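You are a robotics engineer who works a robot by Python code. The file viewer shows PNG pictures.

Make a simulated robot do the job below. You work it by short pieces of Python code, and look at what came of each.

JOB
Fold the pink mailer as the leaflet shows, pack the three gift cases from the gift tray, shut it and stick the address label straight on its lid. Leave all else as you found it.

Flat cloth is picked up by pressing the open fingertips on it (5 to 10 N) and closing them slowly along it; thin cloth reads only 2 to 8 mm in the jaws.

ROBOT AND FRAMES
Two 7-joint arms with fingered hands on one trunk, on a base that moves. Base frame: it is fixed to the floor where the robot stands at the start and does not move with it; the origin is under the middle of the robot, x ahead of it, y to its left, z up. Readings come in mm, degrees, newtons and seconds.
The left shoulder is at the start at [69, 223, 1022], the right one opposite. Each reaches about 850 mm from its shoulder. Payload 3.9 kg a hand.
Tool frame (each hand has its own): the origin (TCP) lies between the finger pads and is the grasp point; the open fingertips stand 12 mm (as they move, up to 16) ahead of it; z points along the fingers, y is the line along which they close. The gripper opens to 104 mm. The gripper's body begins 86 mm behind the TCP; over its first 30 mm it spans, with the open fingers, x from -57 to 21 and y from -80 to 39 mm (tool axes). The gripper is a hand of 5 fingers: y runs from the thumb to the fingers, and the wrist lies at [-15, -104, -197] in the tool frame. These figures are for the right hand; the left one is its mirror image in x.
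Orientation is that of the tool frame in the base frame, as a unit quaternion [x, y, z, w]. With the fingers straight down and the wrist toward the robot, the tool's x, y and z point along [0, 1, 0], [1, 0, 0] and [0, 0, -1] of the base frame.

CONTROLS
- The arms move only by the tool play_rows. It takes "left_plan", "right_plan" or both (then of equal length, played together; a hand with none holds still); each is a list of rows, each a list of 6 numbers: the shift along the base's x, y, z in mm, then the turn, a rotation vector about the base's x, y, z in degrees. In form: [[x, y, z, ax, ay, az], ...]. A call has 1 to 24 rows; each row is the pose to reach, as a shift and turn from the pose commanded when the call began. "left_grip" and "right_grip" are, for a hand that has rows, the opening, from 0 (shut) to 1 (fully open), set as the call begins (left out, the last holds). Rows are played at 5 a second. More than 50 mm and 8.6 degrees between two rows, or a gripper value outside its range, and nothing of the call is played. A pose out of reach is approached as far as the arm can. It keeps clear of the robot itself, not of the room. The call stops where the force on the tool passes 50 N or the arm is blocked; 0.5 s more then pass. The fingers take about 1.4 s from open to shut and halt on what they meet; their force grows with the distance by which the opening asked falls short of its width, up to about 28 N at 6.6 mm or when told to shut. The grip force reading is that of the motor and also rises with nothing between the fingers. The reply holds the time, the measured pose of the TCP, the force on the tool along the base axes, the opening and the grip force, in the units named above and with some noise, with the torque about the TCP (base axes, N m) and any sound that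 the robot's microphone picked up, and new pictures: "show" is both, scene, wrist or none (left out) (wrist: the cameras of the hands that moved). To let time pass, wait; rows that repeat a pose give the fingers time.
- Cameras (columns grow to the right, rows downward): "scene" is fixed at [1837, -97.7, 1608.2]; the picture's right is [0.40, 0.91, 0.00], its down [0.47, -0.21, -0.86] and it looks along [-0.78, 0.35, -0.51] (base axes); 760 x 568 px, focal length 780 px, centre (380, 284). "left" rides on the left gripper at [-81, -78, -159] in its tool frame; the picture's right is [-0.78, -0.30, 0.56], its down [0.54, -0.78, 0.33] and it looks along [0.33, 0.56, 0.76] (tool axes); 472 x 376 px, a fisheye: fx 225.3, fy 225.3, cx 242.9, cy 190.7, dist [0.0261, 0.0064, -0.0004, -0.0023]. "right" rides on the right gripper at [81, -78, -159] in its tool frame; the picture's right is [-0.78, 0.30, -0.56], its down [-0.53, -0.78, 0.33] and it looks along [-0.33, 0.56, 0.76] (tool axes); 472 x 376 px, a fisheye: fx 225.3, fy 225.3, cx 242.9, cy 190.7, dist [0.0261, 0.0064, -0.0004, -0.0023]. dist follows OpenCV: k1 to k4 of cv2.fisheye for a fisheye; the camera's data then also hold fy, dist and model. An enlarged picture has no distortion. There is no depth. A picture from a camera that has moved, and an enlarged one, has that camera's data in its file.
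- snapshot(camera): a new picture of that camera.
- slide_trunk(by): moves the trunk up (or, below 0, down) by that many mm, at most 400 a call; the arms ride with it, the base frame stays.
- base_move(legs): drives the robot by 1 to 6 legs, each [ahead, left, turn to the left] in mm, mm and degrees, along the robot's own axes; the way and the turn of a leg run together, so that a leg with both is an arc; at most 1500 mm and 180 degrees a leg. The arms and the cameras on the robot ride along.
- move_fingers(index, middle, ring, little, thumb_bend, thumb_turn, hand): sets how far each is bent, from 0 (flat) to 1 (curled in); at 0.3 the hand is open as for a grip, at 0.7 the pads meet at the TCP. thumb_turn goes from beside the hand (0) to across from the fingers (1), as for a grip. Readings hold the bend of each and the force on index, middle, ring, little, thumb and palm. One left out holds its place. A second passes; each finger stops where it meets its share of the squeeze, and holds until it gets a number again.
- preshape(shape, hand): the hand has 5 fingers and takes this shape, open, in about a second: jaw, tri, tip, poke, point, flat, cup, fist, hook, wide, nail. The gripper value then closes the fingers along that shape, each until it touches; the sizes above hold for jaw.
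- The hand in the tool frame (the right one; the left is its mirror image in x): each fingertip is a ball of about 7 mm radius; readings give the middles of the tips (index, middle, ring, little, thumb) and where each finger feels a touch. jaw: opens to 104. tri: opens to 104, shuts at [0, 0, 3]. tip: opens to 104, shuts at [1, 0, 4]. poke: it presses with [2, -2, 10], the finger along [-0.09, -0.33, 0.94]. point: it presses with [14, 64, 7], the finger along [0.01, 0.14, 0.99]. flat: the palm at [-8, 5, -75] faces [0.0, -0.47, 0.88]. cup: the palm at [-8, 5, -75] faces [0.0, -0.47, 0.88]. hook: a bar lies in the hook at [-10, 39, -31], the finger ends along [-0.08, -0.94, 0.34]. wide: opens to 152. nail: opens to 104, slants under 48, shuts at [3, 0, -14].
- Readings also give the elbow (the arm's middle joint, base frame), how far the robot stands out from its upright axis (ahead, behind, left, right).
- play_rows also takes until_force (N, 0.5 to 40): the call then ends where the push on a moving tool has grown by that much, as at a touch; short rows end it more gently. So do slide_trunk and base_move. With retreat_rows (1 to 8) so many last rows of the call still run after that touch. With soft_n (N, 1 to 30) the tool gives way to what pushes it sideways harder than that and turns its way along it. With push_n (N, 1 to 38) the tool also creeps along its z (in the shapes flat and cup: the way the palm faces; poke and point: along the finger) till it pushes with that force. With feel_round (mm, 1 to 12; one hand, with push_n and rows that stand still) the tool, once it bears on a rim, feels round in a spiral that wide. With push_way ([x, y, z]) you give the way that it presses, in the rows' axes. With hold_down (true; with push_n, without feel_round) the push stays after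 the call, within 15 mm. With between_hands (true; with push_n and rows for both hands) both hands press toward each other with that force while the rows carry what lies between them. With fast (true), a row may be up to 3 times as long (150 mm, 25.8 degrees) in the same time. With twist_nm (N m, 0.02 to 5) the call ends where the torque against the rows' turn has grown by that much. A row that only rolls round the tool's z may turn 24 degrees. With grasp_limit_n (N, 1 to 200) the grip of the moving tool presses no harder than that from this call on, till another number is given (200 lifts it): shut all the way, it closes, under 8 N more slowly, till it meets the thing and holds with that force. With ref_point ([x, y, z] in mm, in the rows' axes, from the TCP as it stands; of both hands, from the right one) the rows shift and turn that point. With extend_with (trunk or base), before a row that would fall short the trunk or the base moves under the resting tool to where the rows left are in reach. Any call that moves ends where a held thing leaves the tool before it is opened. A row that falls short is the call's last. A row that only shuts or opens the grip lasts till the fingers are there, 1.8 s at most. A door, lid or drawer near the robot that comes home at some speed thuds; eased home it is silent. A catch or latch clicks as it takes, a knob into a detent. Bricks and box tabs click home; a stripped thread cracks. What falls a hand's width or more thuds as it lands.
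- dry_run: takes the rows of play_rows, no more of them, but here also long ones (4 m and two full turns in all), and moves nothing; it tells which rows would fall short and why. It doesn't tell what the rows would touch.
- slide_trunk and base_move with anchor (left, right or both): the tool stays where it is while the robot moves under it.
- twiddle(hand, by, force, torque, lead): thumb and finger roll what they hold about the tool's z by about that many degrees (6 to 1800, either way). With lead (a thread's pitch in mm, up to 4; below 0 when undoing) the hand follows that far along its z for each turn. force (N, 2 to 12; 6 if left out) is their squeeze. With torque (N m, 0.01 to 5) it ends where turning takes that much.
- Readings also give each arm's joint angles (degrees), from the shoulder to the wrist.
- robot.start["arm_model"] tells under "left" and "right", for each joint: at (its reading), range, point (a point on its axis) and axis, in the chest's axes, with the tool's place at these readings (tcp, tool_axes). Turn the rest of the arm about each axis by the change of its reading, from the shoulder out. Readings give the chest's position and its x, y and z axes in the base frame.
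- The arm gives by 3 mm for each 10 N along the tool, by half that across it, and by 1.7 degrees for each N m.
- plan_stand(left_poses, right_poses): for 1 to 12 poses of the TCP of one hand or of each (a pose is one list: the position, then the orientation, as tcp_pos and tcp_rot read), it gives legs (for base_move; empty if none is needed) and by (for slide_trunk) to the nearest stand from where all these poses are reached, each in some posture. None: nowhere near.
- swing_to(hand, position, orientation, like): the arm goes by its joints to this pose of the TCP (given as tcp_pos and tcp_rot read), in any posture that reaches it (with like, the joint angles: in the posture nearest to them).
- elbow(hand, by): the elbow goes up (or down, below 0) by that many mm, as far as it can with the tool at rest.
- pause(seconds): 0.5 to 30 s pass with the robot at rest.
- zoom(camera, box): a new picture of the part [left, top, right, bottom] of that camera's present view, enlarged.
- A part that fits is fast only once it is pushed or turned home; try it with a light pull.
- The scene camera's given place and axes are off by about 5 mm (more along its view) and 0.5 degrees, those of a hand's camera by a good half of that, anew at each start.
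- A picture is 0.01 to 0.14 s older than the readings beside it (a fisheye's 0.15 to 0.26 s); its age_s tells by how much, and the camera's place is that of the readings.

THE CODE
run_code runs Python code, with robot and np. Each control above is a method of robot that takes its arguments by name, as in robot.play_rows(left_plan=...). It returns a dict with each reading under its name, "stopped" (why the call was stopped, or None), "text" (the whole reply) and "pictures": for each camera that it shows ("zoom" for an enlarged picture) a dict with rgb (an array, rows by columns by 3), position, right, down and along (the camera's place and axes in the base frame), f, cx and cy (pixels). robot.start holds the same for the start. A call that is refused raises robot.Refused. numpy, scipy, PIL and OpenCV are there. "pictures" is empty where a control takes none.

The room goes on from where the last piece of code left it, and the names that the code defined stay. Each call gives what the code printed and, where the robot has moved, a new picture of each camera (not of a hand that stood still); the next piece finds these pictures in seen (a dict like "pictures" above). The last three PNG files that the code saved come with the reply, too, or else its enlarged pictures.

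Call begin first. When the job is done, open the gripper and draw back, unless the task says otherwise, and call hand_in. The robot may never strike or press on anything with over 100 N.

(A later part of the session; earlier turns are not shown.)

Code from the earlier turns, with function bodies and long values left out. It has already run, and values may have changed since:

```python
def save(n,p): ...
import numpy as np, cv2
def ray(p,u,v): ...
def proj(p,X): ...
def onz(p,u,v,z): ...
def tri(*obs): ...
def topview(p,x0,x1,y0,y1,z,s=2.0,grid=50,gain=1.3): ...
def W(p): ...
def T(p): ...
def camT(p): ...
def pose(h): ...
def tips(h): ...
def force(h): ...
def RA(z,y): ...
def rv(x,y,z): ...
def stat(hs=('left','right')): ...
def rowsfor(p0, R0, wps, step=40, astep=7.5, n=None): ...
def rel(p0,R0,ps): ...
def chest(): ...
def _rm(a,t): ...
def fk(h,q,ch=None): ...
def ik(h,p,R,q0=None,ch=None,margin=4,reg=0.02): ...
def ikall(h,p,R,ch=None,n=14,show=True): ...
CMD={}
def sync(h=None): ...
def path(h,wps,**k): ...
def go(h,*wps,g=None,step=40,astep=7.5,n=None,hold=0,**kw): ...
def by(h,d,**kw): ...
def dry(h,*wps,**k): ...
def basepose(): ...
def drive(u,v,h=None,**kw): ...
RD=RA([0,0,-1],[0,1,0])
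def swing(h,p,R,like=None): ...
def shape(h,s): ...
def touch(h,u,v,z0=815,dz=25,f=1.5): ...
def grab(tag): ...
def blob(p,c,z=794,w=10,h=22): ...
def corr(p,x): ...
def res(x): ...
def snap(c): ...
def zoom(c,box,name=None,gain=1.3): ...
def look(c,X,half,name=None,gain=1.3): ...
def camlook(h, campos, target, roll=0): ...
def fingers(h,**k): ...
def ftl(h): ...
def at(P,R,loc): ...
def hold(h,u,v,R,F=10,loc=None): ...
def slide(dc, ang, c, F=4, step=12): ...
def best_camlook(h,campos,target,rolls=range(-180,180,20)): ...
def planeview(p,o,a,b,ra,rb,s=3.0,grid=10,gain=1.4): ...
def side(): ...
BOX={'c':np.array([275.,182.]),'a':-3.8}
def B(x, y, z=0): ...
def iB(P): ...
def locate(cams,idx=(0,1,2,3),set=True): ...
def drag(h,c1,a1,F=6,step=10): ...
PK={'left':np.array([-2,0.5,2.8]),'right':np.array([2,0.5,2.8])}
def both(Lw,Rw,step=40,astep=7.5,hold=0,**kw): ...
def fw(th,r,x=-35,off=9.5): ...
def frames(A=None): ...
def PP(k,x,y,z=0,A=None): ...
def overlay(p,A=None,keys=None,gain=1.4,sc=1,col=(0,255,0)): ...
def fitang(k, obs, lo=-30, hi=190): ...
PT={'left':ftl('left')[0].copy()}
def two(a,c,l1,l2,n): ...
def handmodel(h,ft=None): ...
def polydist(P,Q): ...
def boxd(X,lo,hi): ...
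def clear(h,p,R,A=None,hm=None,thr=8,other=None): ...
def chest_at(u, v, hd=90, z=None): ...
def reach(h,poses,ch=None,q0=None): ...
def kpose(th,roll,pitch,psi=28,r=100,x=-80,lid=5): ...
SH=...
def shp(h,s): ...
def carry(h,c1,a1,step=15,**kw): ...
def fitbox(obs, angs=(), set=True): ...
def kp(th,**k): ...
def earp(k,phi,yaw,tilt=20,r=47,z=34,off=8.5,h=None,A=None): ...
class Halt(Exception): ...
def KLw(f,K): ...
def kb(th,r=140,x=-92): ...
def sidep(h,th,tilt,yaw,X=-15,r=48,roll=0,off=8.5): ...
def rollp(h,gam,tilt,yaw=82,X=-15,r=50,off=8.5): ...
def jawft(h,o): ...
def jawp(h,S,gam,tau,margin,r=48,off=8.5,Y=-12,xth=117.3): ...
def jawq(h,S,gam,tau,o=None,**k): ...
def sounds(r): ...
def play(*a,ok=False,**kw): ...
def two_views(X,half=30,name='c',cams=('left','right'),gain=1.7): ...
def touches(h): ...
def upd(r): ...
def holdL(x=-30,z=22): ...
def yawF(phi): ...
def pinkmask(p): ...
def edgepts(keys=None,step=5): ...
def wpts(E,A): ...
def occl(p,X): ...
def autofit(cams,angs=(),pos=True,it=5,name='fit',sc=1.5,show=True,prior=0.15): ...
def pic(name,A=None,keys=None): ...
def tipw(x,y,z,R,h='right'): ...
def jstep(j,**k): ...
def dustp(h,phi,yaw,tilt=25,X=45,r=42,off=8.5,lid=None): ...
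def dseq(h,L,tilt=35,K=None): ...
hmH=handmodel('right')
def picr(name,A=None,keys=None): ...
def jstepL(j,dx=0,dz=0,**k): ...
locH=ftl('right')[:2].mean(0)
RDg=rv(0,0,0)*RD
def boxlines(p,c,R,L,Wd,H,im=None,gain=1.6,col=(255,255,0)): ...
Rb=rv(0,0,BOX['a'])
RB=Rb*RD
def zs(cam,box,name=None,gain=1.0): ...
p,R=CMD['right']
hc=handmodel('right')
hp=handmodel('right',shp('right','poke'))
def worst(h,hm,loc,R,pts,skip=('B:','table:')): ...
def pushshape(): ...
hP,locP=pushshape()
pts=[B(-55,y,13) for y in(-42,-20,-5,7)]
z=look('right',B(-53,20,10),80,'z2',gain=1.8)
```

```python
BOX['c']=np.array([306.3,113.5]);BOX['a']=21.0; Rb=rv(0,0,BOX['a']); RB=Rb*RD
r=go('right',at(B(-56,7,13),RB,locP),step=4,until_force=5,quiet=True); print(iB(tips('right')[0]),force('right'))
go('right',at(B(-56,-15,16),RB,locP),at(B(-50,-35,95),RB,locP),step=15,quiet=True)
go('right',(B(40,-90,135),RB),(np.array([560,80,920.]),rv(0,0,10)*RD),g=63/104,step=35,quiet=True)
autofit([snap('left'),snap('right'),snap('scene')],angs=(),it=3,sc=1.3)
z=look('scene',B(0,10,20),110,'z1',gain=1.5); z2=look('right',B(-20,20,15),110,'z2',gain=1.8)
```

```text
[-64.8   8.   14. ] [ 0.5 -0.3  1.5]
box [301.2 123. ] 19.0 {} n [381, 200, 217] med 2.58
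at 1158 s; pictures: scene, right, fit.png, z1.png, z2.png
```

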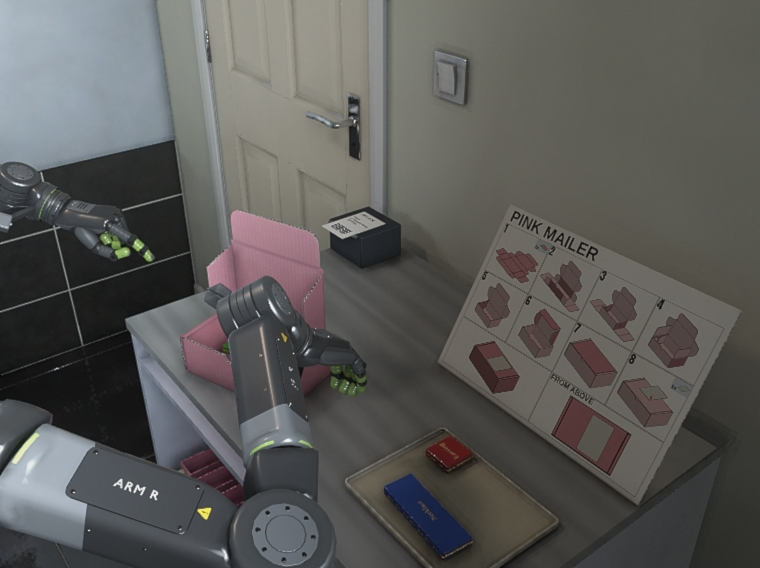

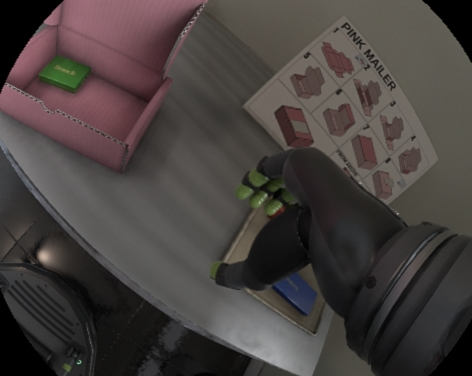

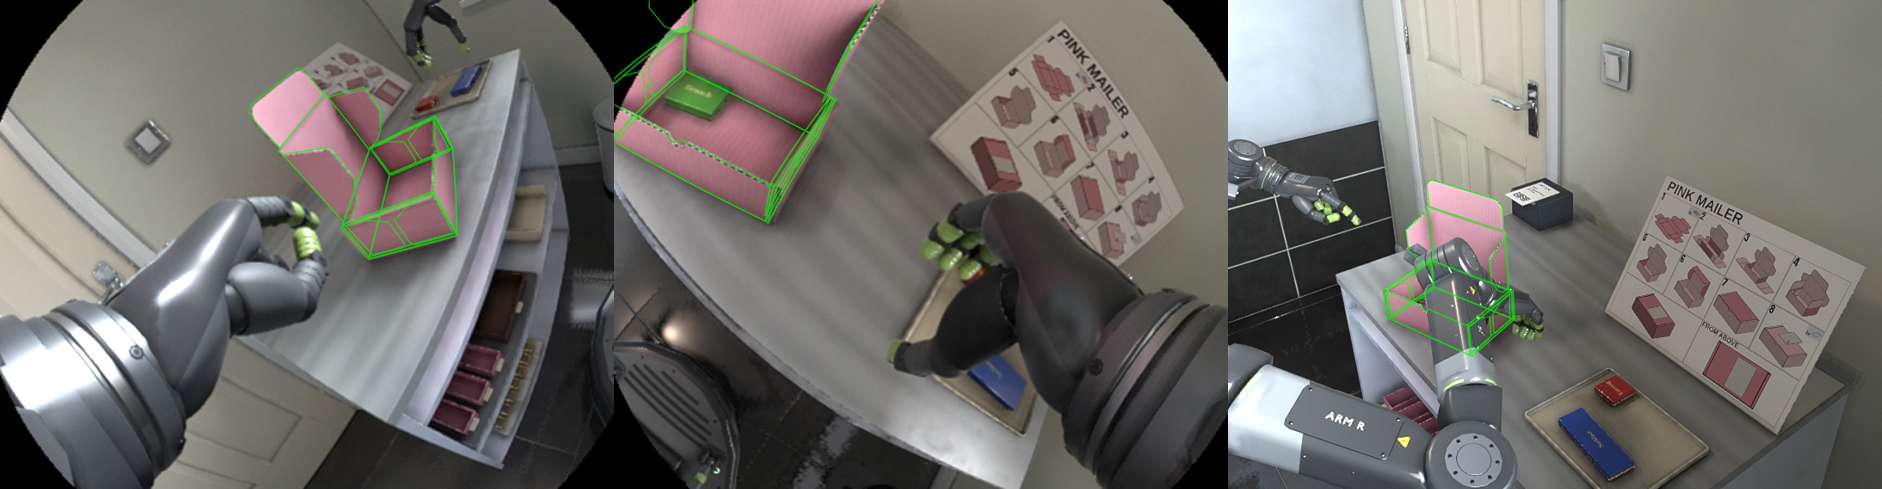

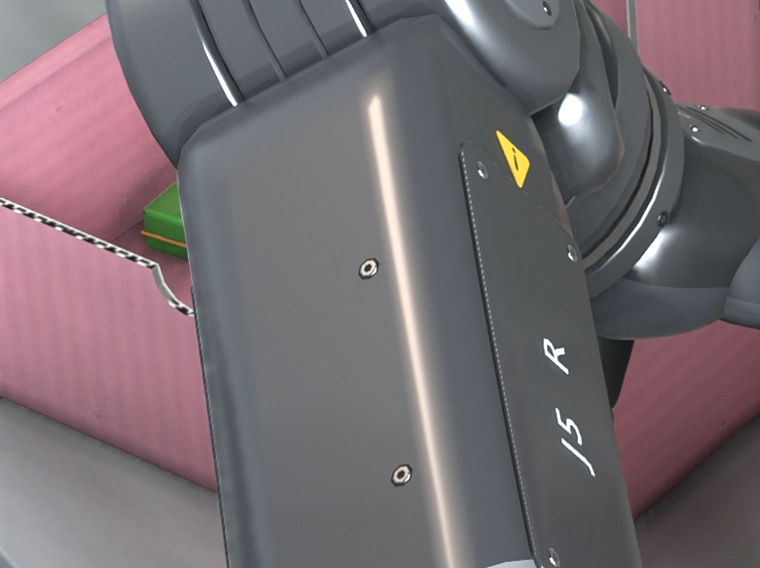

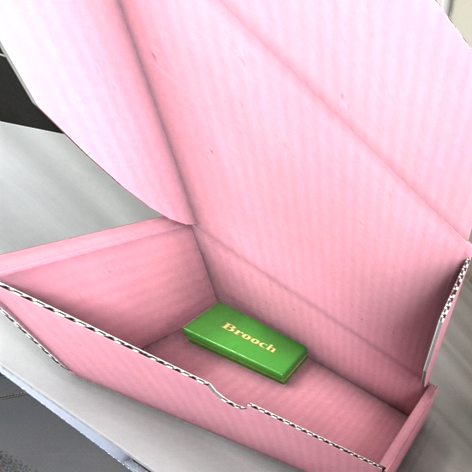

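```python
print([iB(onz(z2,*q,791.5+17.5)).round(1) for q in((183,328),(219,302),(308,349),(283,374))])
go('right',(np.array([660,215,880.]),RDg),step=35,quiet=True)
autofit([snap('left'),snap('scene')],angs=(),it=3,show=False)
c1=look('right',[666,232,811],60,'z1',gain=1.8)
save('t1',topview(c1,610,760,150,290,810.5,s=4.0,grid=10,gain=1.7))
```

```text
[array([-81.7,   4.3,  17.5]), array([-86.7,  51.9,  17.5]), array([-17.7,  59.2,  17.5]), array([-14.6,  12.5,  17.5])]
box [299.6 122.5] 18.8 {} n [374, 320] med 2.25
at 1159 s; pictures: scene, right, z1.png, t1.png
```

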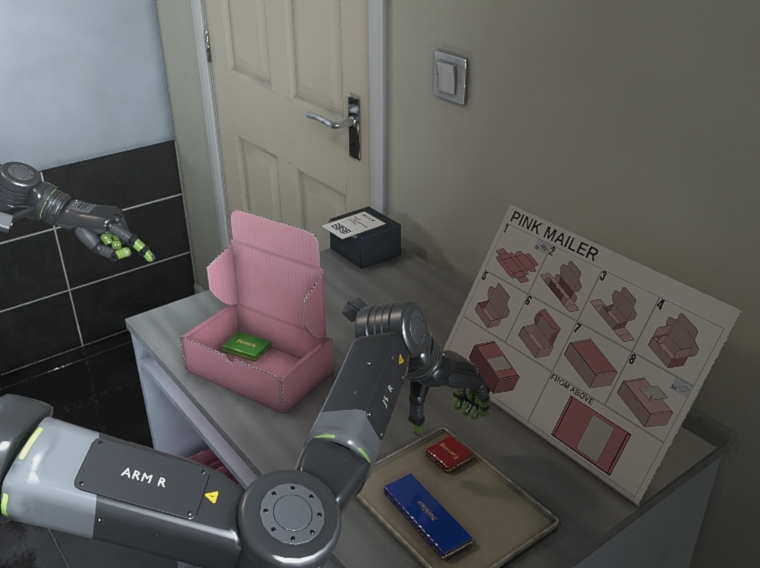

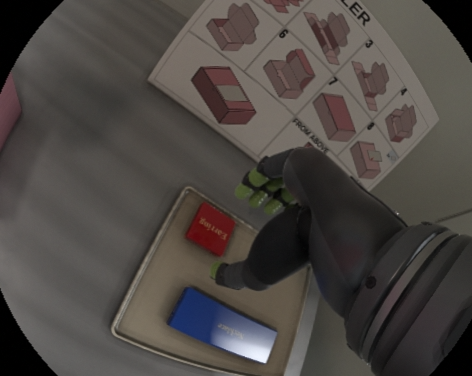

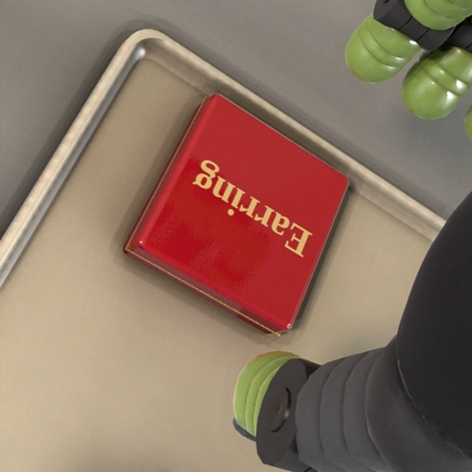

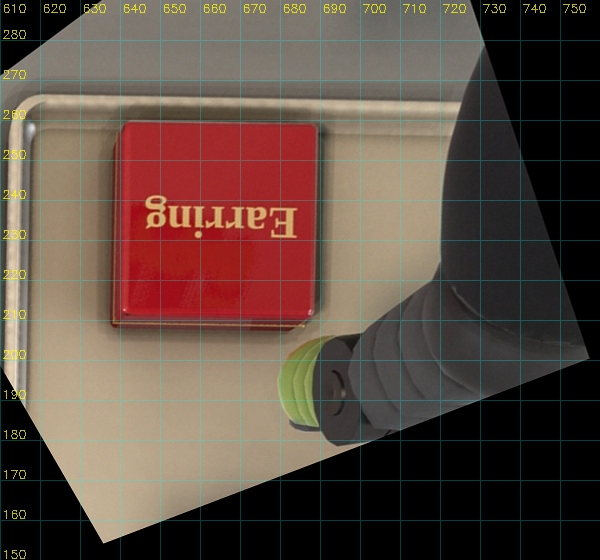

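```python
go('right',(np.array([661,230.5,835.]),RDg),step=20,quiet=True)
r=go('right',(np.array([661,230.5,814.3]),RDg),step=3,until_force=4,quiet=True); print(pose('right')[0],r['right_finger forces'])
r=go('right',(np.array([661,211,814.3]),RDg),step=2.5,until_force=3.5,quiet=True); print(pose('right')[0],r['right_finger forces'])
c1=look('right',[664,218,811],55,'z1',gain=1.8)
save('t1',topview(c1,610,740,150,290,810.5,s=4.0,grid=10,gain=1.7))
```

```text
[661.9 229.9 815.8] [0.0, 0.0, 0.0, 0.0, 0.0, 0.0]
[661.2 210.9 812. ] [0.1, 0.1, 0.0, 0.1, 0.0, 0.0]
at 1164 s; pictures: scene, right, z1.png, t1.png
```

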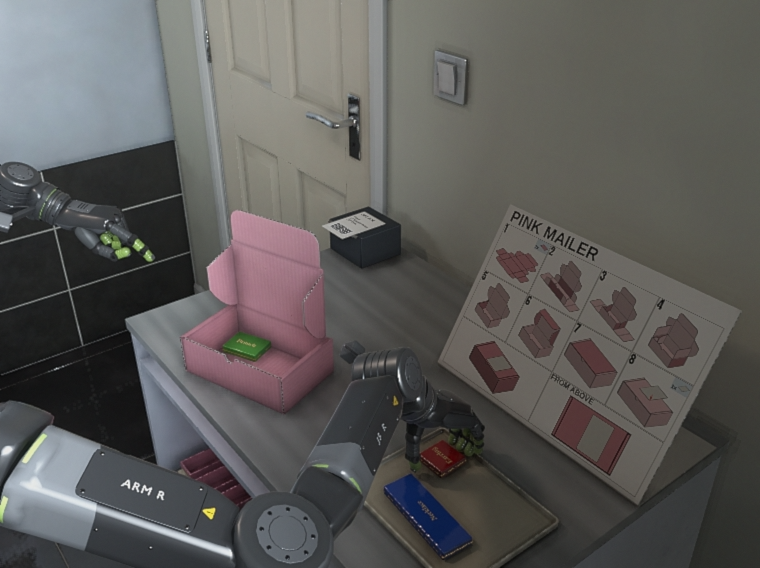

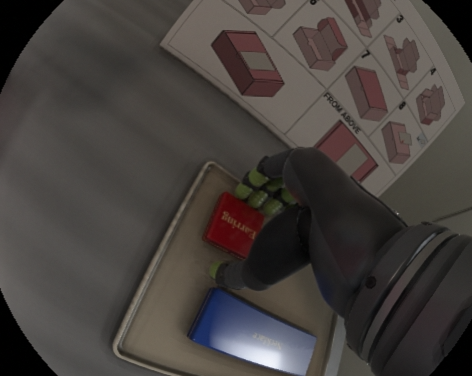

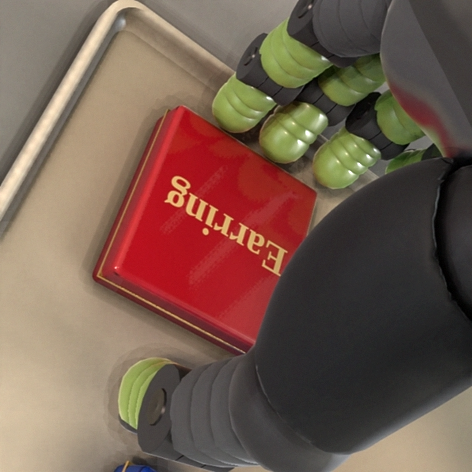

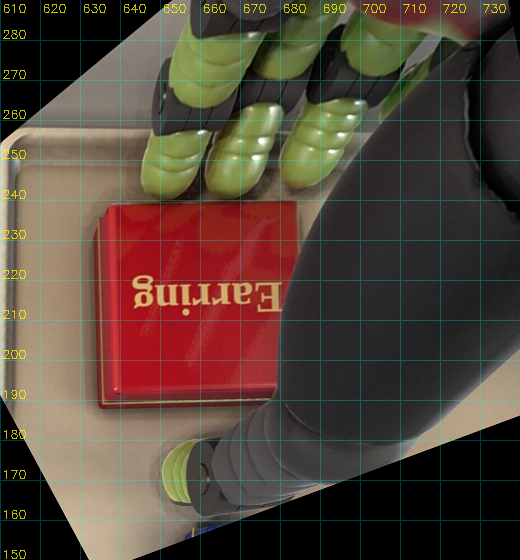

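```python
r=go('right',(np.array([661,213.5,814]),RDg),(np.array([653,213.5,813]),RDg),(np.array([653,213.5,807]),RDg),step=3,until_force=3.5,quiet=True); print(pose('right')[0],r['right_finger forces'])
r=go('right',(np.array([653,215,807]),RDg),g=0,hold=5,grasp_limit_n=8)
p,R=CMD['right']
go('right',(p+[0,0,15],R),(p+[0,-10,60],R),step=12,quiet=True)
Rb=rv(0,0,BOX['a']); RB=Rb*RD
go('right',(np.array([520,70,925.]),rv(0,0,15)*RD),(B(60,-60,125),RB),(B(40,-25,110),RB),step=30,quiet=True)
autofit([snap('right'),snap('scene'),snap('left')],angs=(),it=4,sc=1.3); Rb=rv(0,0,BOX['a']); RB=Rb*RD
p,R=pose('right'); Rc=R*RD.inv(); cc=p+Rc.apply([8,0,-4.5])
save('z1',np.hstack([boxlines(look(c,cc,50),cc,Rc,48,48,15) for c in('left','right')]))
print(clear('right',B(40,-1,15),RB,hm=handmodel('right',jawft('right',55))))
```

```text
[651.9 213.6 807.1] [0.0, 0.0, 0.1, 0.0, 0.1, 0.0]
R p [652.5 215.1 807.3] z [-0.0, 0.0, -1.0] y [-0.0, 1.0, 0.0] F [ 0.5  0.5 -0.3] open 45.4 ff [4.2, 2.7, 1.4, 0.0, 8.1, 0.1] q [60, 41, -62, 81, 42, -60, 40]
   right joints allow a turn about the tool's z of: [110.0, -80.0]
box [298.7 122.1] 19.1 {} n [218, 197, 346] med 2.18
{'B:ringD': 5, 'B:idxD': 2, 'B:thD': 2, 'B:midD': 1, 'F:th': -1, 'K:mid': 4, 'K:idx': 7, 'table:idxD': 4, 'table:thD': 5, 'table:midD': 4}
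at 1172 s; pictures: scene, right, fit.png, z1.png
```

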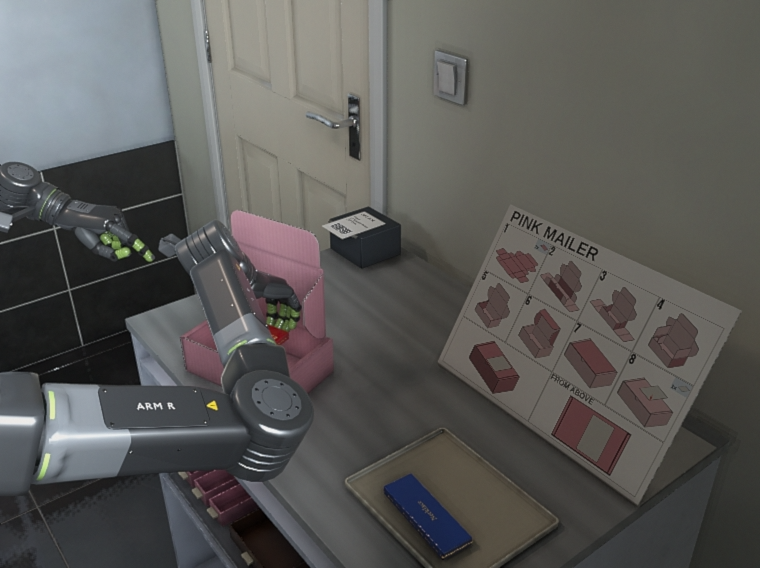

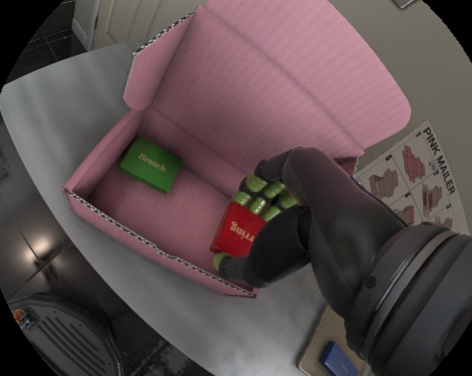

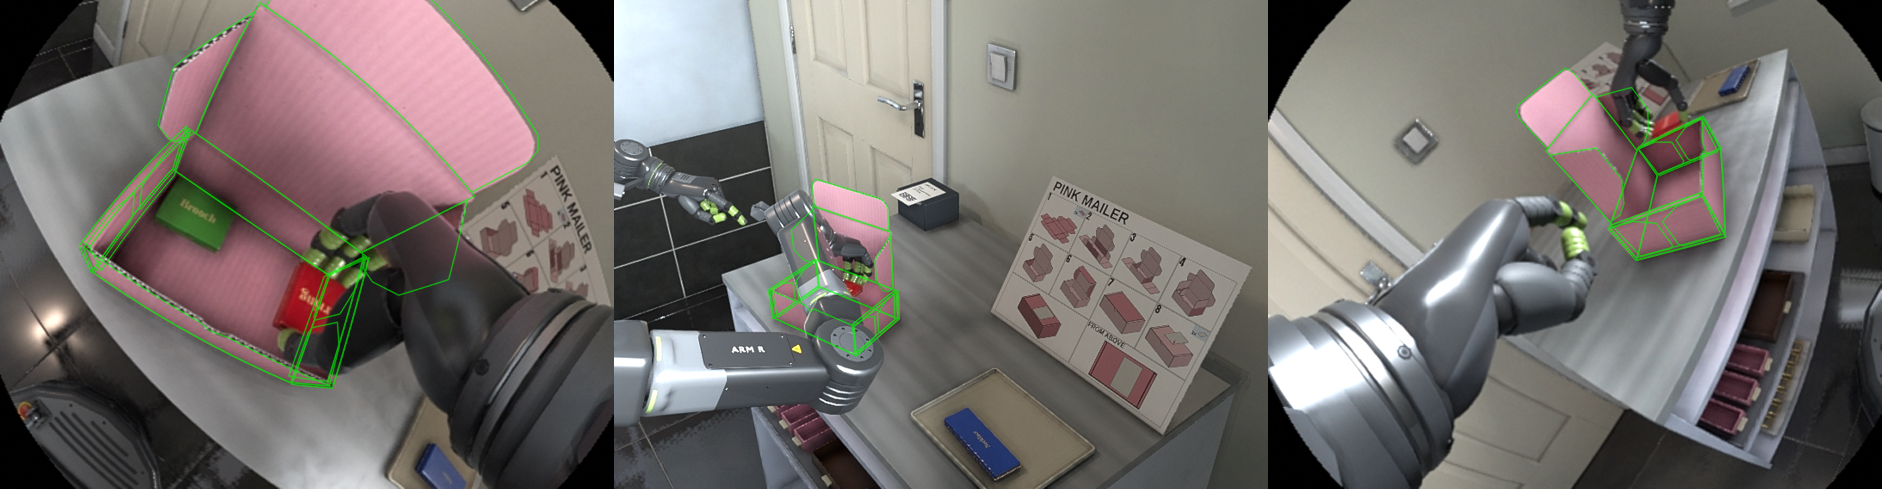

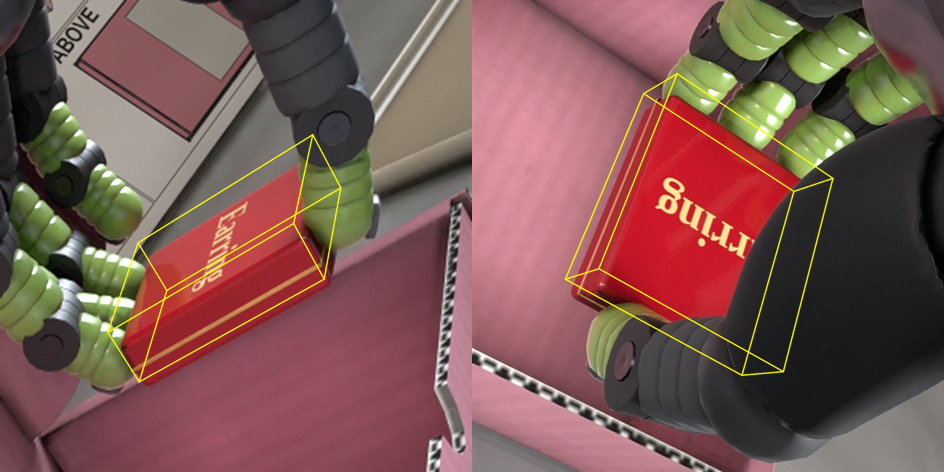

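```python
go('right',(B(42,-2,95),RB),quiet=True)
r=go('right',(B(42,0,26),RB),step=8,until_force=4,quiet=True); print(iB(pose('right')[0]))
r=go('right',(B(42,0,11.5),RB),step=2,until_force=2.5,quiet=True); print(iB(pose('right')[0]))
go('right',CMD['right'],g=54/104,hold=3,quiet=True)
p,R=CMD['right']; go('right',(p+[0,0,30],R),(B(40,-10,85),RB),(B(30,-70,110),RB),step=15,quiet=True)
hP,locP=pushshape()
autofit([snap('right'),snap('scene'),snap('left')],angs=(),it=3,sc=1.3); Rb=rv(0,0,BOX['a']); RB=Rb*RD
Rp=rv(0,0,BOX['a']-85)*rv(8,0,0)*RD
wp=at(B(-105,-10,77),Rp,PT['left']); hmL=handmodel('left')
for x in(50,-50): print(clear('right',*at(B(x,8,13),RB,locP),hm=hP,other=(hmL,*wp)))
print(clear('left',*wp,hm=hmL))
dry('left',at(B(-150,-20,120),Rp,PT['left']),wp);
```

```text
[42.4  0.6 26.9]
STOPPED: stopped in row 8 (right hand): the force on the tool changed by as much as was asked; the commanded pose now lies on the row's line, as far along as the tool got
R p [337.4 135.7 806.6] z [-0.0, -0.0, -1.0] y [-0.33, 0.94, -0.0] F [-0.5  0.1  0.9] open 44.3 ff [4.3, 2.1, 1.4, 0.0, 7.7, 0.1] q [63, 10, -75, 83, 31, -71, 52]
   right joints allow a turn about the tool's z of: [80.0, -100.0] | stopped in row 8 (right hand): the force on the tool changed by as much as was asked; the commanded pose now lies on the row's line, as far along as the tool got
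[41.1  0.2 15.1]
box [299.4 122.7] 19.0 {} n [213, 178, 360] med 2.44
{'B:ringD': 7, 'B:idxD': 4, 'B:midD': 3, 'F:th': 6, 'KR:litD': 5, 'KR:lit': 4, 'SR:lit': 7, 'R1:lit': 1, 'R2:litD': 2, 'R2:lit': 1, 'table:idxD': 6, 'table:midD': 6}
{'B:ringD': 7, 'B:idxD': 4, 'B:midD': 3, 'F:th': 6, 'table:idxD': 6, 'table:midD': 6}
{'SL:idxD': -1, 'L1:idxD': -1, 'L2:idxD': 1}
every row is in reach
at 1185 s; pictures: scene, right, fit.png
```

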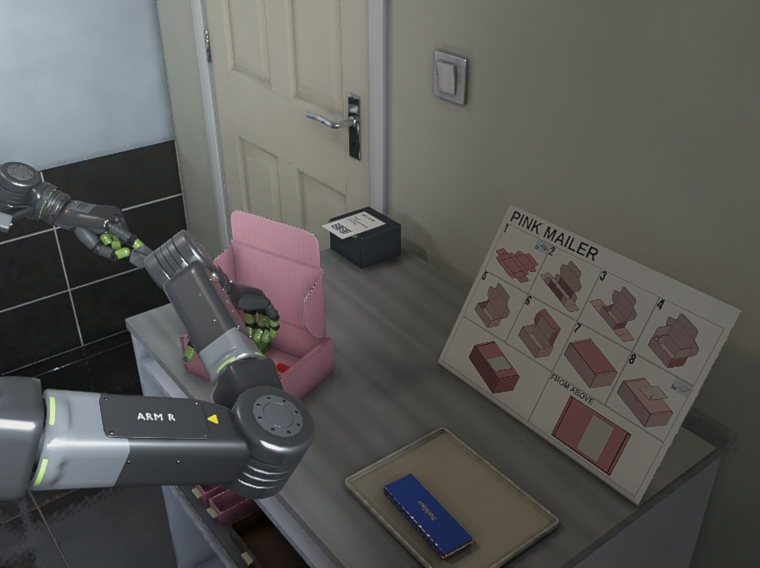

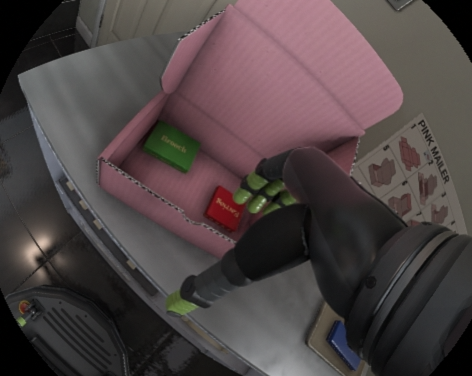

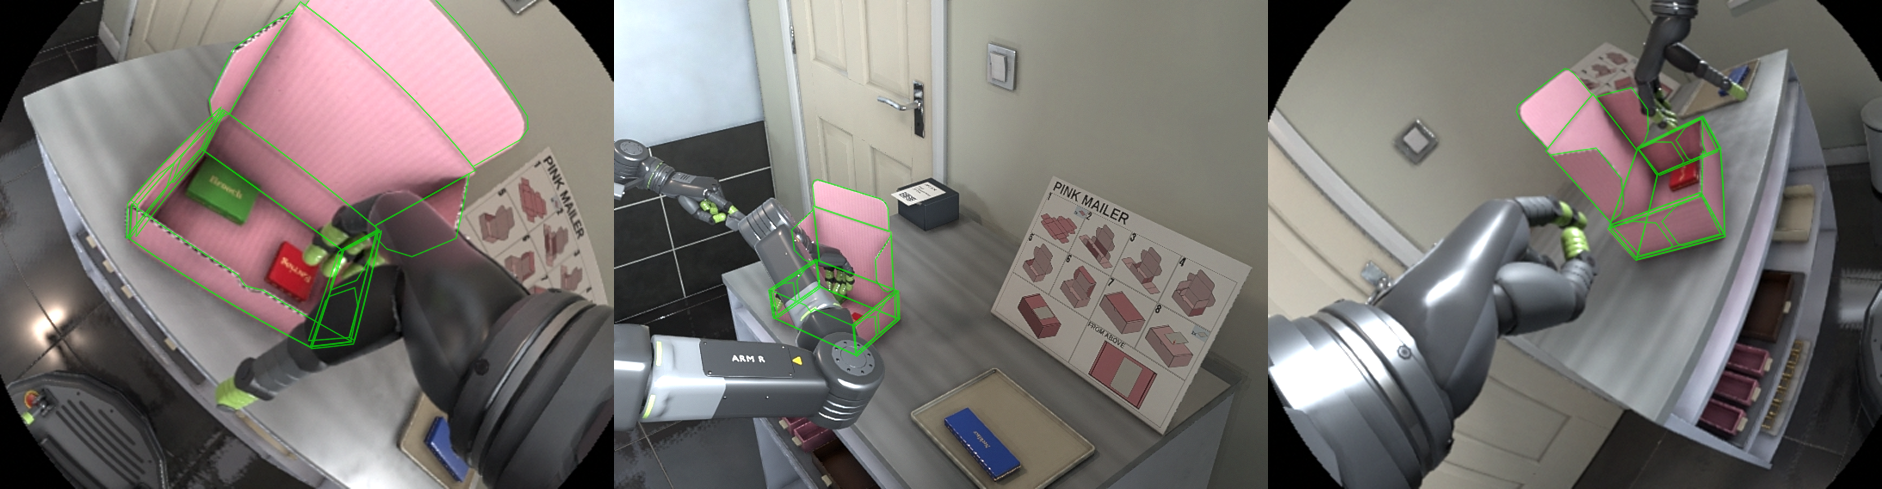

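```python
def holdstrip(y=-20,F=12,x=-105.5,R=None):
    R=R or Rp
    go('left',at(B(x-40,y-5,120),R,PT['left']),at(B(x,y,92),R,PT['left']),step=25,quiet=True)
    r=go('left',at(B(x,y,72),R,PT['left']),step=3,until_force=3,quiet=True); print('touch',iB(tips('left')[0]))
    r=go('left',CMD['left'],hold=4,push_n=F,push_way=[0,0,-1],hold_down=True,quiet=True); print(np.round(Rb.inv().apply(force('left')),1),iB(tips('left')[0]))
holdstrip()
z=look('right',B(-104,-20,75),22,'z1',gain=1.6)
go('right',at(B(45,-44,80),RB,locP),quiet=True)
r=go('right',at(B(45,-42,13),RB,locP),step=8,until_force=4,quiet=True); print(iB(tips('right')[0]))
r=go('right',at(B(45,0,13),RB,locP),step=5,until_force=4,quiet=True); print(iB(tips('right')[0]),force('right'))
r=go('right',at(B(45,14,13),RB,locP),step=1.5,until_force=2.5,quiet=True); print(iB(tips('right')[0]),force('right'),r['right_finger forces'])
z=look('right',B(40,30,10),60,'z2',gain=1.8)
```

```text
STOPPED: stopped in row 7 (left hand): the force on the tool changed by as much as was asked; the commanded pose now lies on the row's line, as far along as the tool got
L p [143.1  58.9 857.9] z [0.13, 0.06, -0.99] y [0.91, 0.4, 0.14] F [-0.  -0.6  2.8] open 95.8 ff [2.0, 0.1, 0.0, 0.1, 0.0, 0.1] q [40, 62, -40, 100, 99, -60, -46]
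   left joints allow a turn about the tool's z of: [150.0, -180.0] | stopped in row 7 (left hand): the force on the tool changed by as much as was asked; the commanded pose now lies on the row's line, as far along as the tool got
touch [-105.8  -18.3   75.1]
[-2.4  0.3 10.1] [-104.9  -18.2   74.3]
[ 37.6 -41.4  15.4]
[39.9 -0.8 13.9] [ 0.1 -0.6 -0.1]
STOPPED: stopped in row 6 (right hand): the force on the tool changed by as much as was asked; the commanded pose now lies on the row's line, as far along as the tool got
R p [351.5 110.5 808.5] z [0.0, 0.01, -1.0] y [-0.33, 0.94, 0.0] F [ 0.5 -2.4  0.6] open 102.2 ff [0.0, 0.4, 0.1, 0.0, 0.7, 0.0] q [62, 13, -75, 91, 29, -74, 55]
   right joints allow a turn about the tool's z of: [110.0, -120.0] | stopped in row 6 (right hand): the force on the tool changed by as much as was asked; the commanded pose now lies on the row's line, as far along as the tool got
[38.6  4.5 13.6] [ 0.5 -2.4  0.6] [0.0, 0.4, 0.1, 0.0, 0.7, 0.0]
at 1199 s; pictures: scene, right, left, z1.png, z2.png
```

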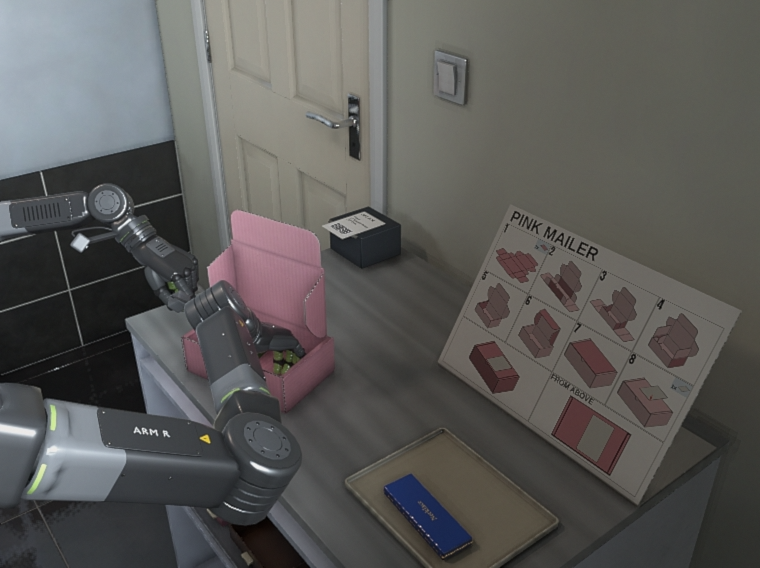

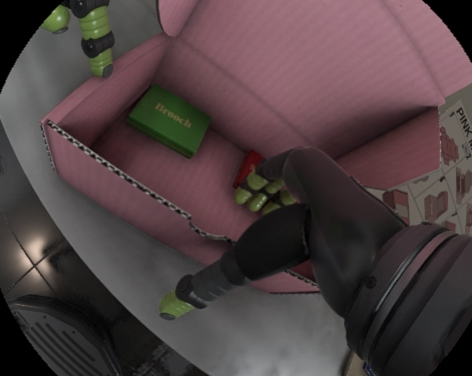

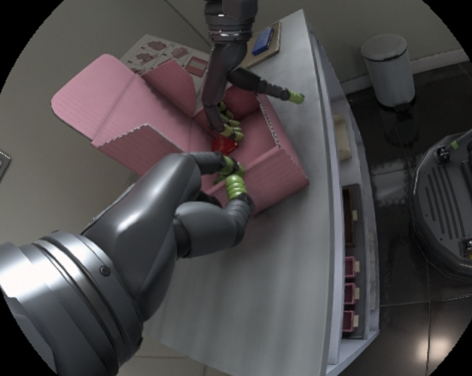

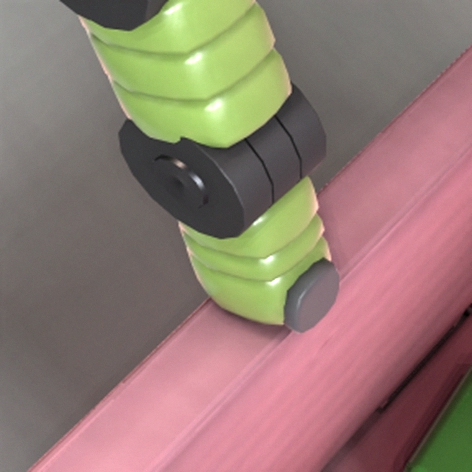

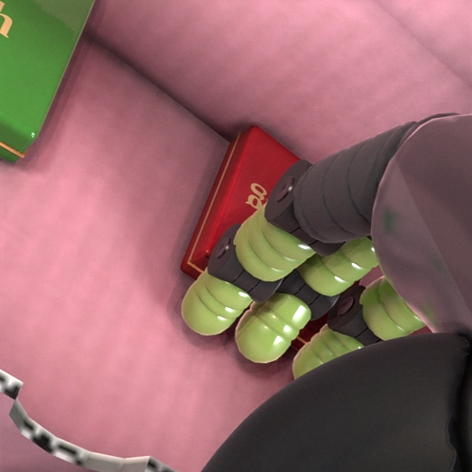

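```python
Rt=Rb*rv(-6,0,0)*RD
go('right',at(B(45,-15,16),RB,locP),at(B(0,-25,22),Rt,locP),at(B(-57,-20,14),Rt,locP),step=15,quiet=True)
r=go('right',at(B(-57,-8,13),Rt,locP),step=4,until_force=4,quiet=True)
r=go('right',at(B(-57,10,13),Rt,locP),step=1.5,until_force=2.8,quiet=True); print(iB(tips('right')[0]),force('right'),r['right_finger forces'])
go('right',at(B(-50,-20,18),Rt,locP),at(B(-30,-35,95),RB,locP),(B(60,-90,135),RB),step=20,quiet=True)
z2=look('right',B(0,20,15),105,'z2',gain=1.6)
autofit([snap('right'),snap('left')],angs=(),it=3,show=False)
save('t1',planeview(z2,B(0,0,17.5),rv(0,0,BOX['a']).apply([1,0,0]),rv(0,0,BOX['a']).apply([0,1,0]),(-110,110),(-70,70),s=4,grid=10,gain=1.5))
```

```text
STOPPED: stopped in row 5 (right hand): the force on the tool changed by as much as was asked; the commanded pose now lies on the row's line, as far along as the tool got
R p [256.6  69.4 812.4] z [0.03, -0.09, -0.99] y [-0.33, 0.94, -0.1] F [-0.1 -3.   2.2] open 99.5 ff [0.1, 2.6, 0.1, 0.0, 0.0, 0.0] q [71, -2, -87, 80, 39, -76, 66]
   right joints allow a turn about the tool's z of: [50.0, -100.0] | stopped in row 5 (right hand): the force on the tool changed by as much as was asked; the commanded pose now lies on the row's line, as far along as the tool got
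[-64.5  -4.   14.1] [-0.1 -3.   2.2] [0.1, 2.6, 0.1, 0.0, 0.0, 0.0]
box [301.6 123.4] 19.6 {} n [232, 311] med 1.68
at 1207 s; pictures: scene, right, z2.png, t1.png
```

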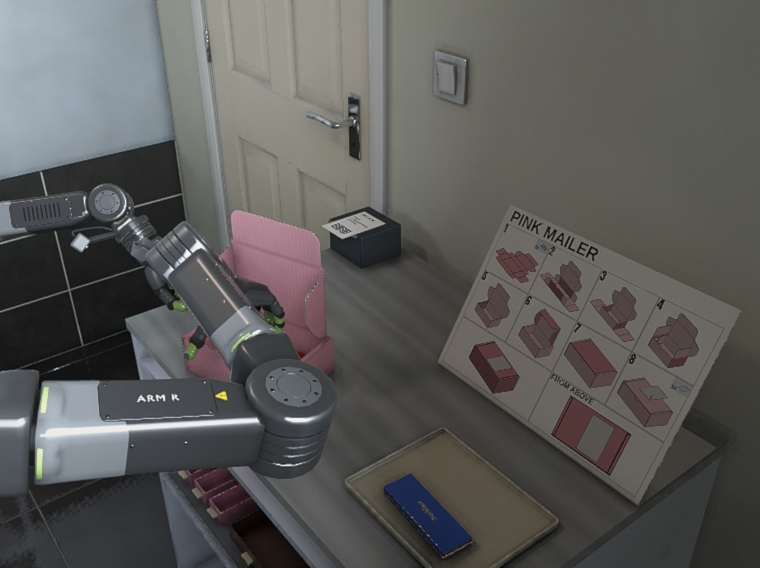

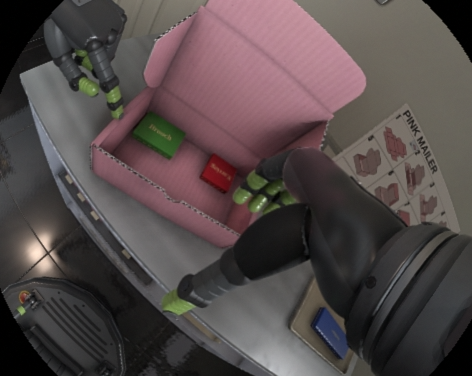

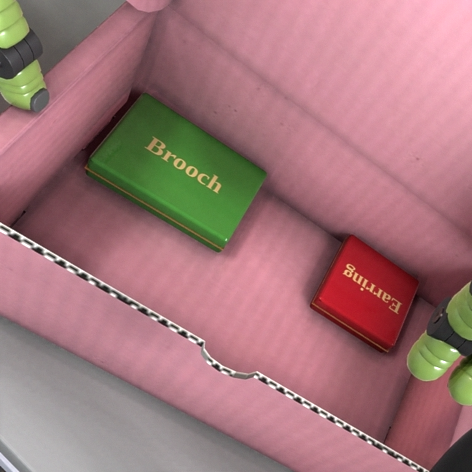

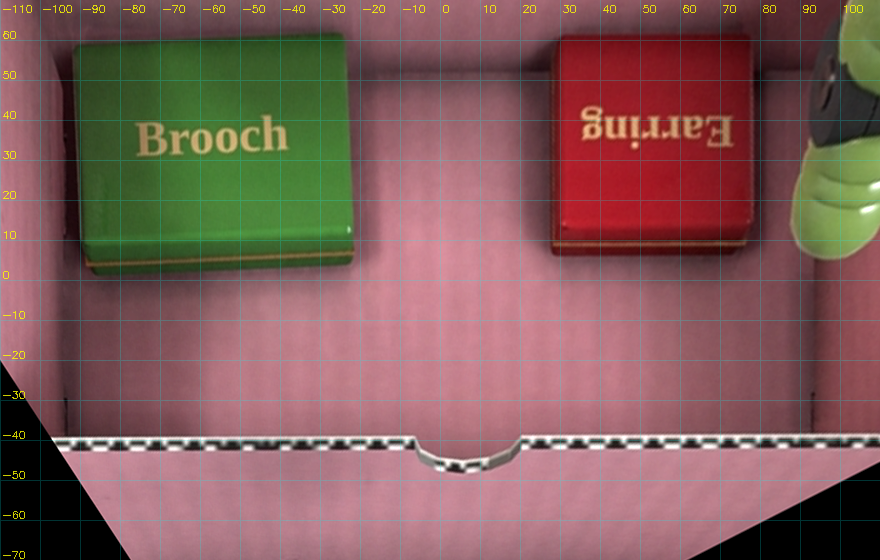

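```python
Rb=rv(0,0,BOX['a']); RB=Rb*RD
go('right',(np.array([560,50,920.]),rv(0,0,10)*RD),(np.array([740,120,885.]),RDg),step=35,quiet=True)
shape('right','tri'); sync('right'); go('right',CMD['right'],g=60/104,hold=3,quiet=True); print(ftl('right'))
c1=look('right',[732,134,811],85,'z1',gain=1.8)
save('t1',topview(c1,630,830,70,200,811,s=4.0,grid=10,gain=1.7))
```

```text
[[  9.   36.2   4.5]
 [ -8.5  37.3   4.5]
 [-25.2  -7.7 -55.6]
 [-37.5  -8.7 -62.3]
 [  1.1 -37.2   2.2]]
at 1213 s; pictures: scene, right, left, z1.png, t1.png
```

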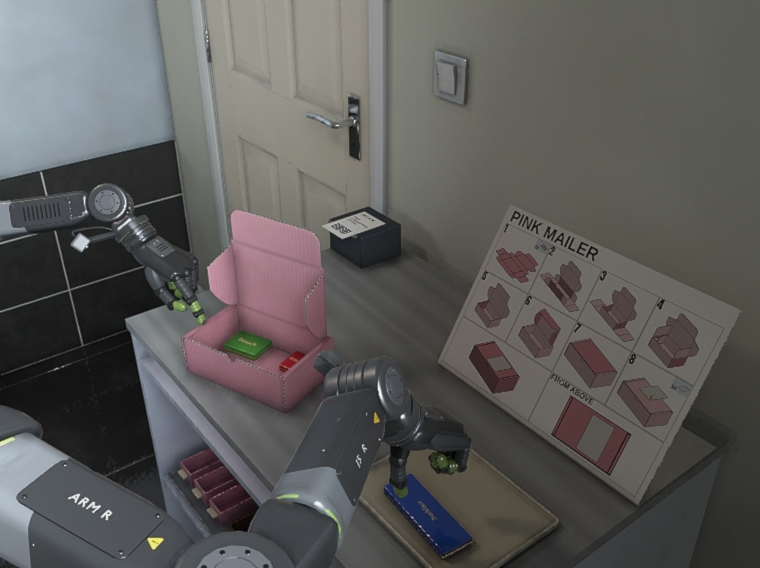

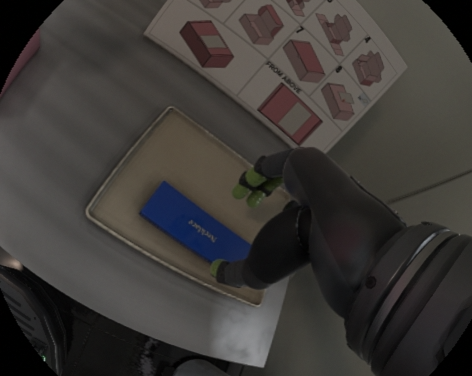

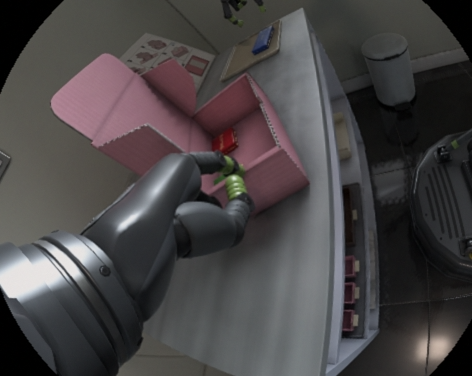

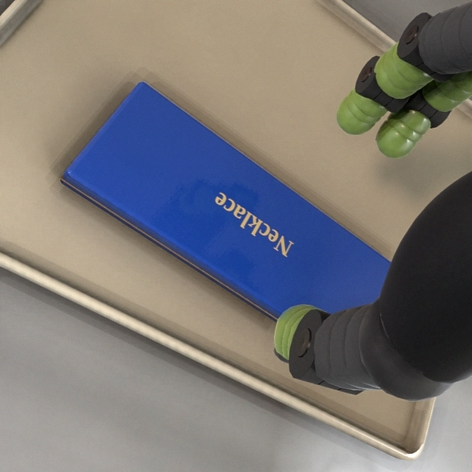

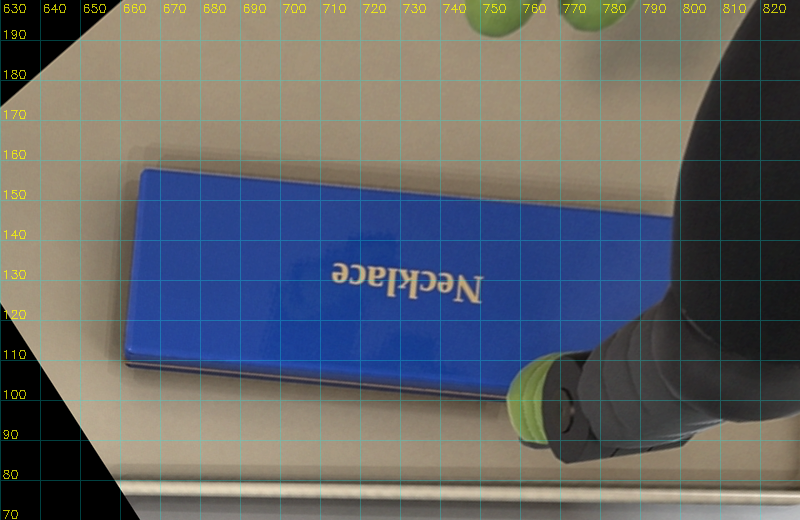

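```python
Rg=rv(0,0,-5.3)*RD; tg=np.array([730.3,129.5])
go('right',(np.r_[tg,835],Rg),g=56/104,step=20,quiet=True)
r=go('right',(np.r_[tg,807.3],Rg),step=3,until_force=3.5,quiet=True); print(pose('right')[0],r['right_finger forces'])
r=go('right',(np.r_[tg+[0,-1],807.3],Rg),g=0,hold=5,grasp_limit_n=11)
p,R=CMD['right']
go('right',(p+[0,0,15],R),(p+[0,-5,60],R),step=12,quiet=True)
go('right',(np.array([560,50,925.]),rv(0,0,12)*RD),(B(60,-75,125),RB),(B(2,-45,110),RB),step=25,quiet=True)
p,R=pose('right'); Rc=R*RD.inv(); cc=p+Rc.apply([0,0,-4.5])
save('z1',np.hstack([boxlines(look(c,cc,85),cc,Rc,135,46,15) for c in('left','right')]))
autofit([snap('right'),snap('left')],angs=(),it=3)
```

```text
[730.6 130.1 807.9] [0.0, 0.0, 0.0, 0.0, 0.0, 0.0]
R p [729.9 128.6 808.3] z [-0.0, -0.0, -1.0] y [0.09, 1.0, -0.0] F [0.3 0.  0.9] open 43.0 ff [5.4, 4.7, 0.1, 0.1, 10.0, 0.0] q [63, 61, -76, 100, 43, -55, 56]
   right joints allow a turn about the tool's z of: [150.0, -150.0]
box [302.3 124.3] 19.7 {} n [193, 257] med 1.4
at 1225 s; pictures: scene, right, z1.png, fit.png
```

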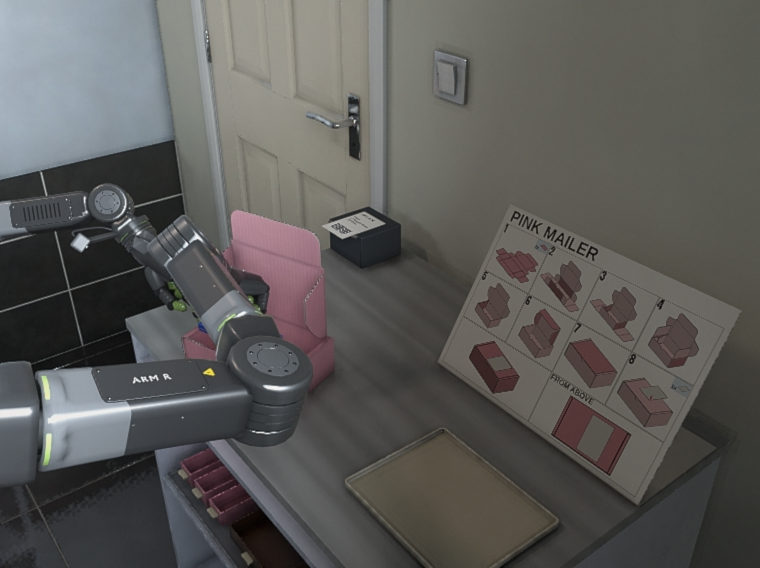

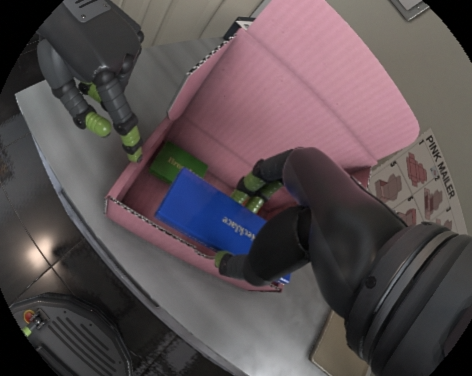

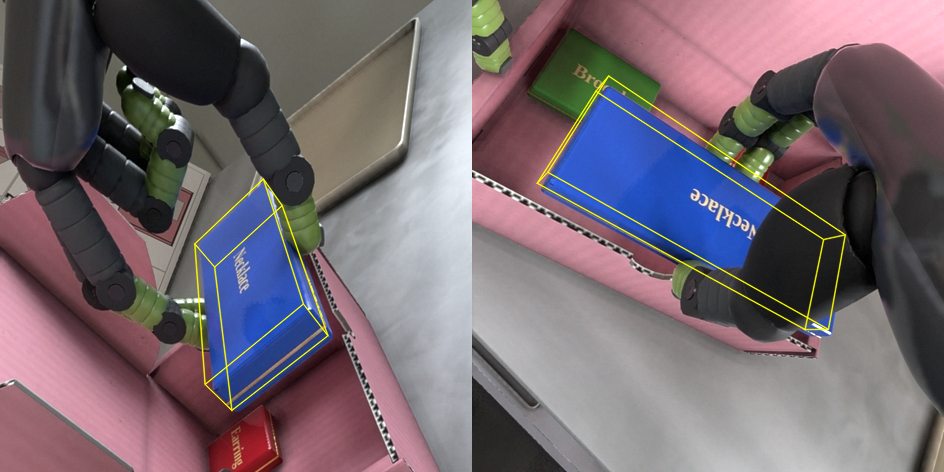

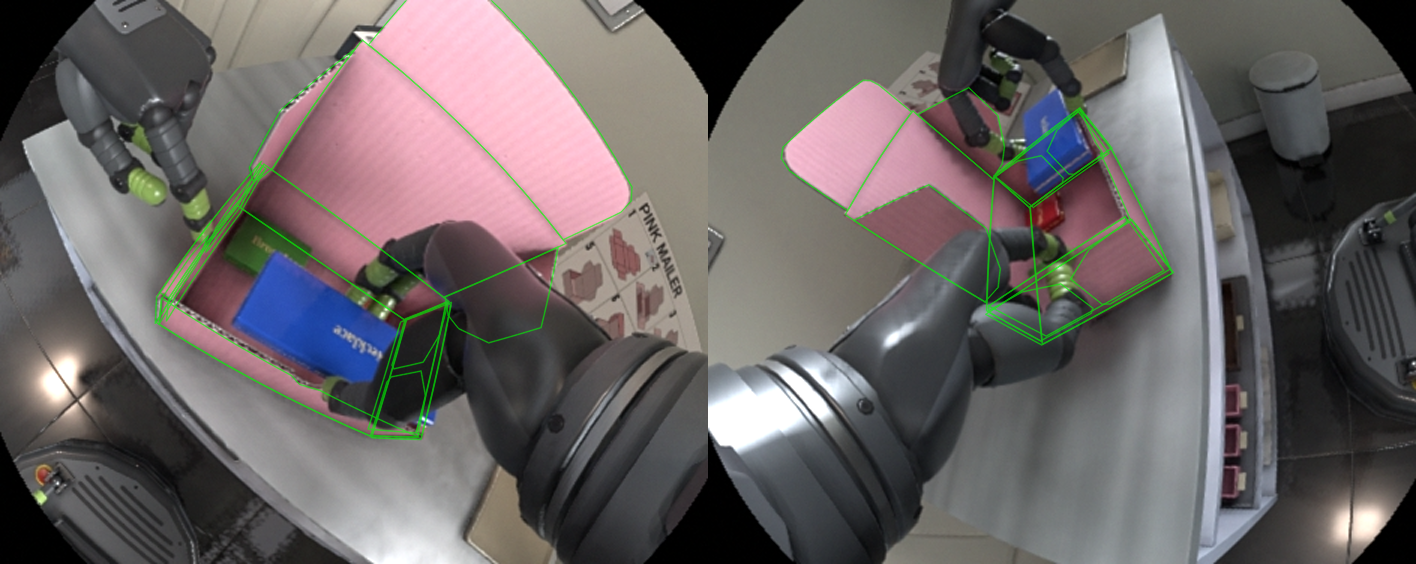

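```python
Rb=rv(0,0,BOX['a']); RB=Rb*RD
go('right',(B(1,-14,95),RB),quiet=True)
r=go('right',(B(1,-14,33),RB),step=8,until_force=4,quiet=True); print(iB(pose('right')[0]),force('right'))
z2=look('right',B(-10,0,18),85,'z2',gain=1.6); z1=look('left',B(0,-30,45),70,'z1',gain=1.6)
ex,ey=Rb.apply([1,0,0]),Rb.apply([0,1,0])
save('t1',np.vstack([planeview(z2,B(0,0,zz),ex,ey,(-110,110),(-60,50),s=4,grid=10,gain=1.5) for zz in(17.5,35.5)]))
```

```text
[ -1.2 -13.   36.8] [ 0.6 -0.2  0.3]
at 1229 s; pictures: scene, right, z2.png, z1.png, t1.png
```

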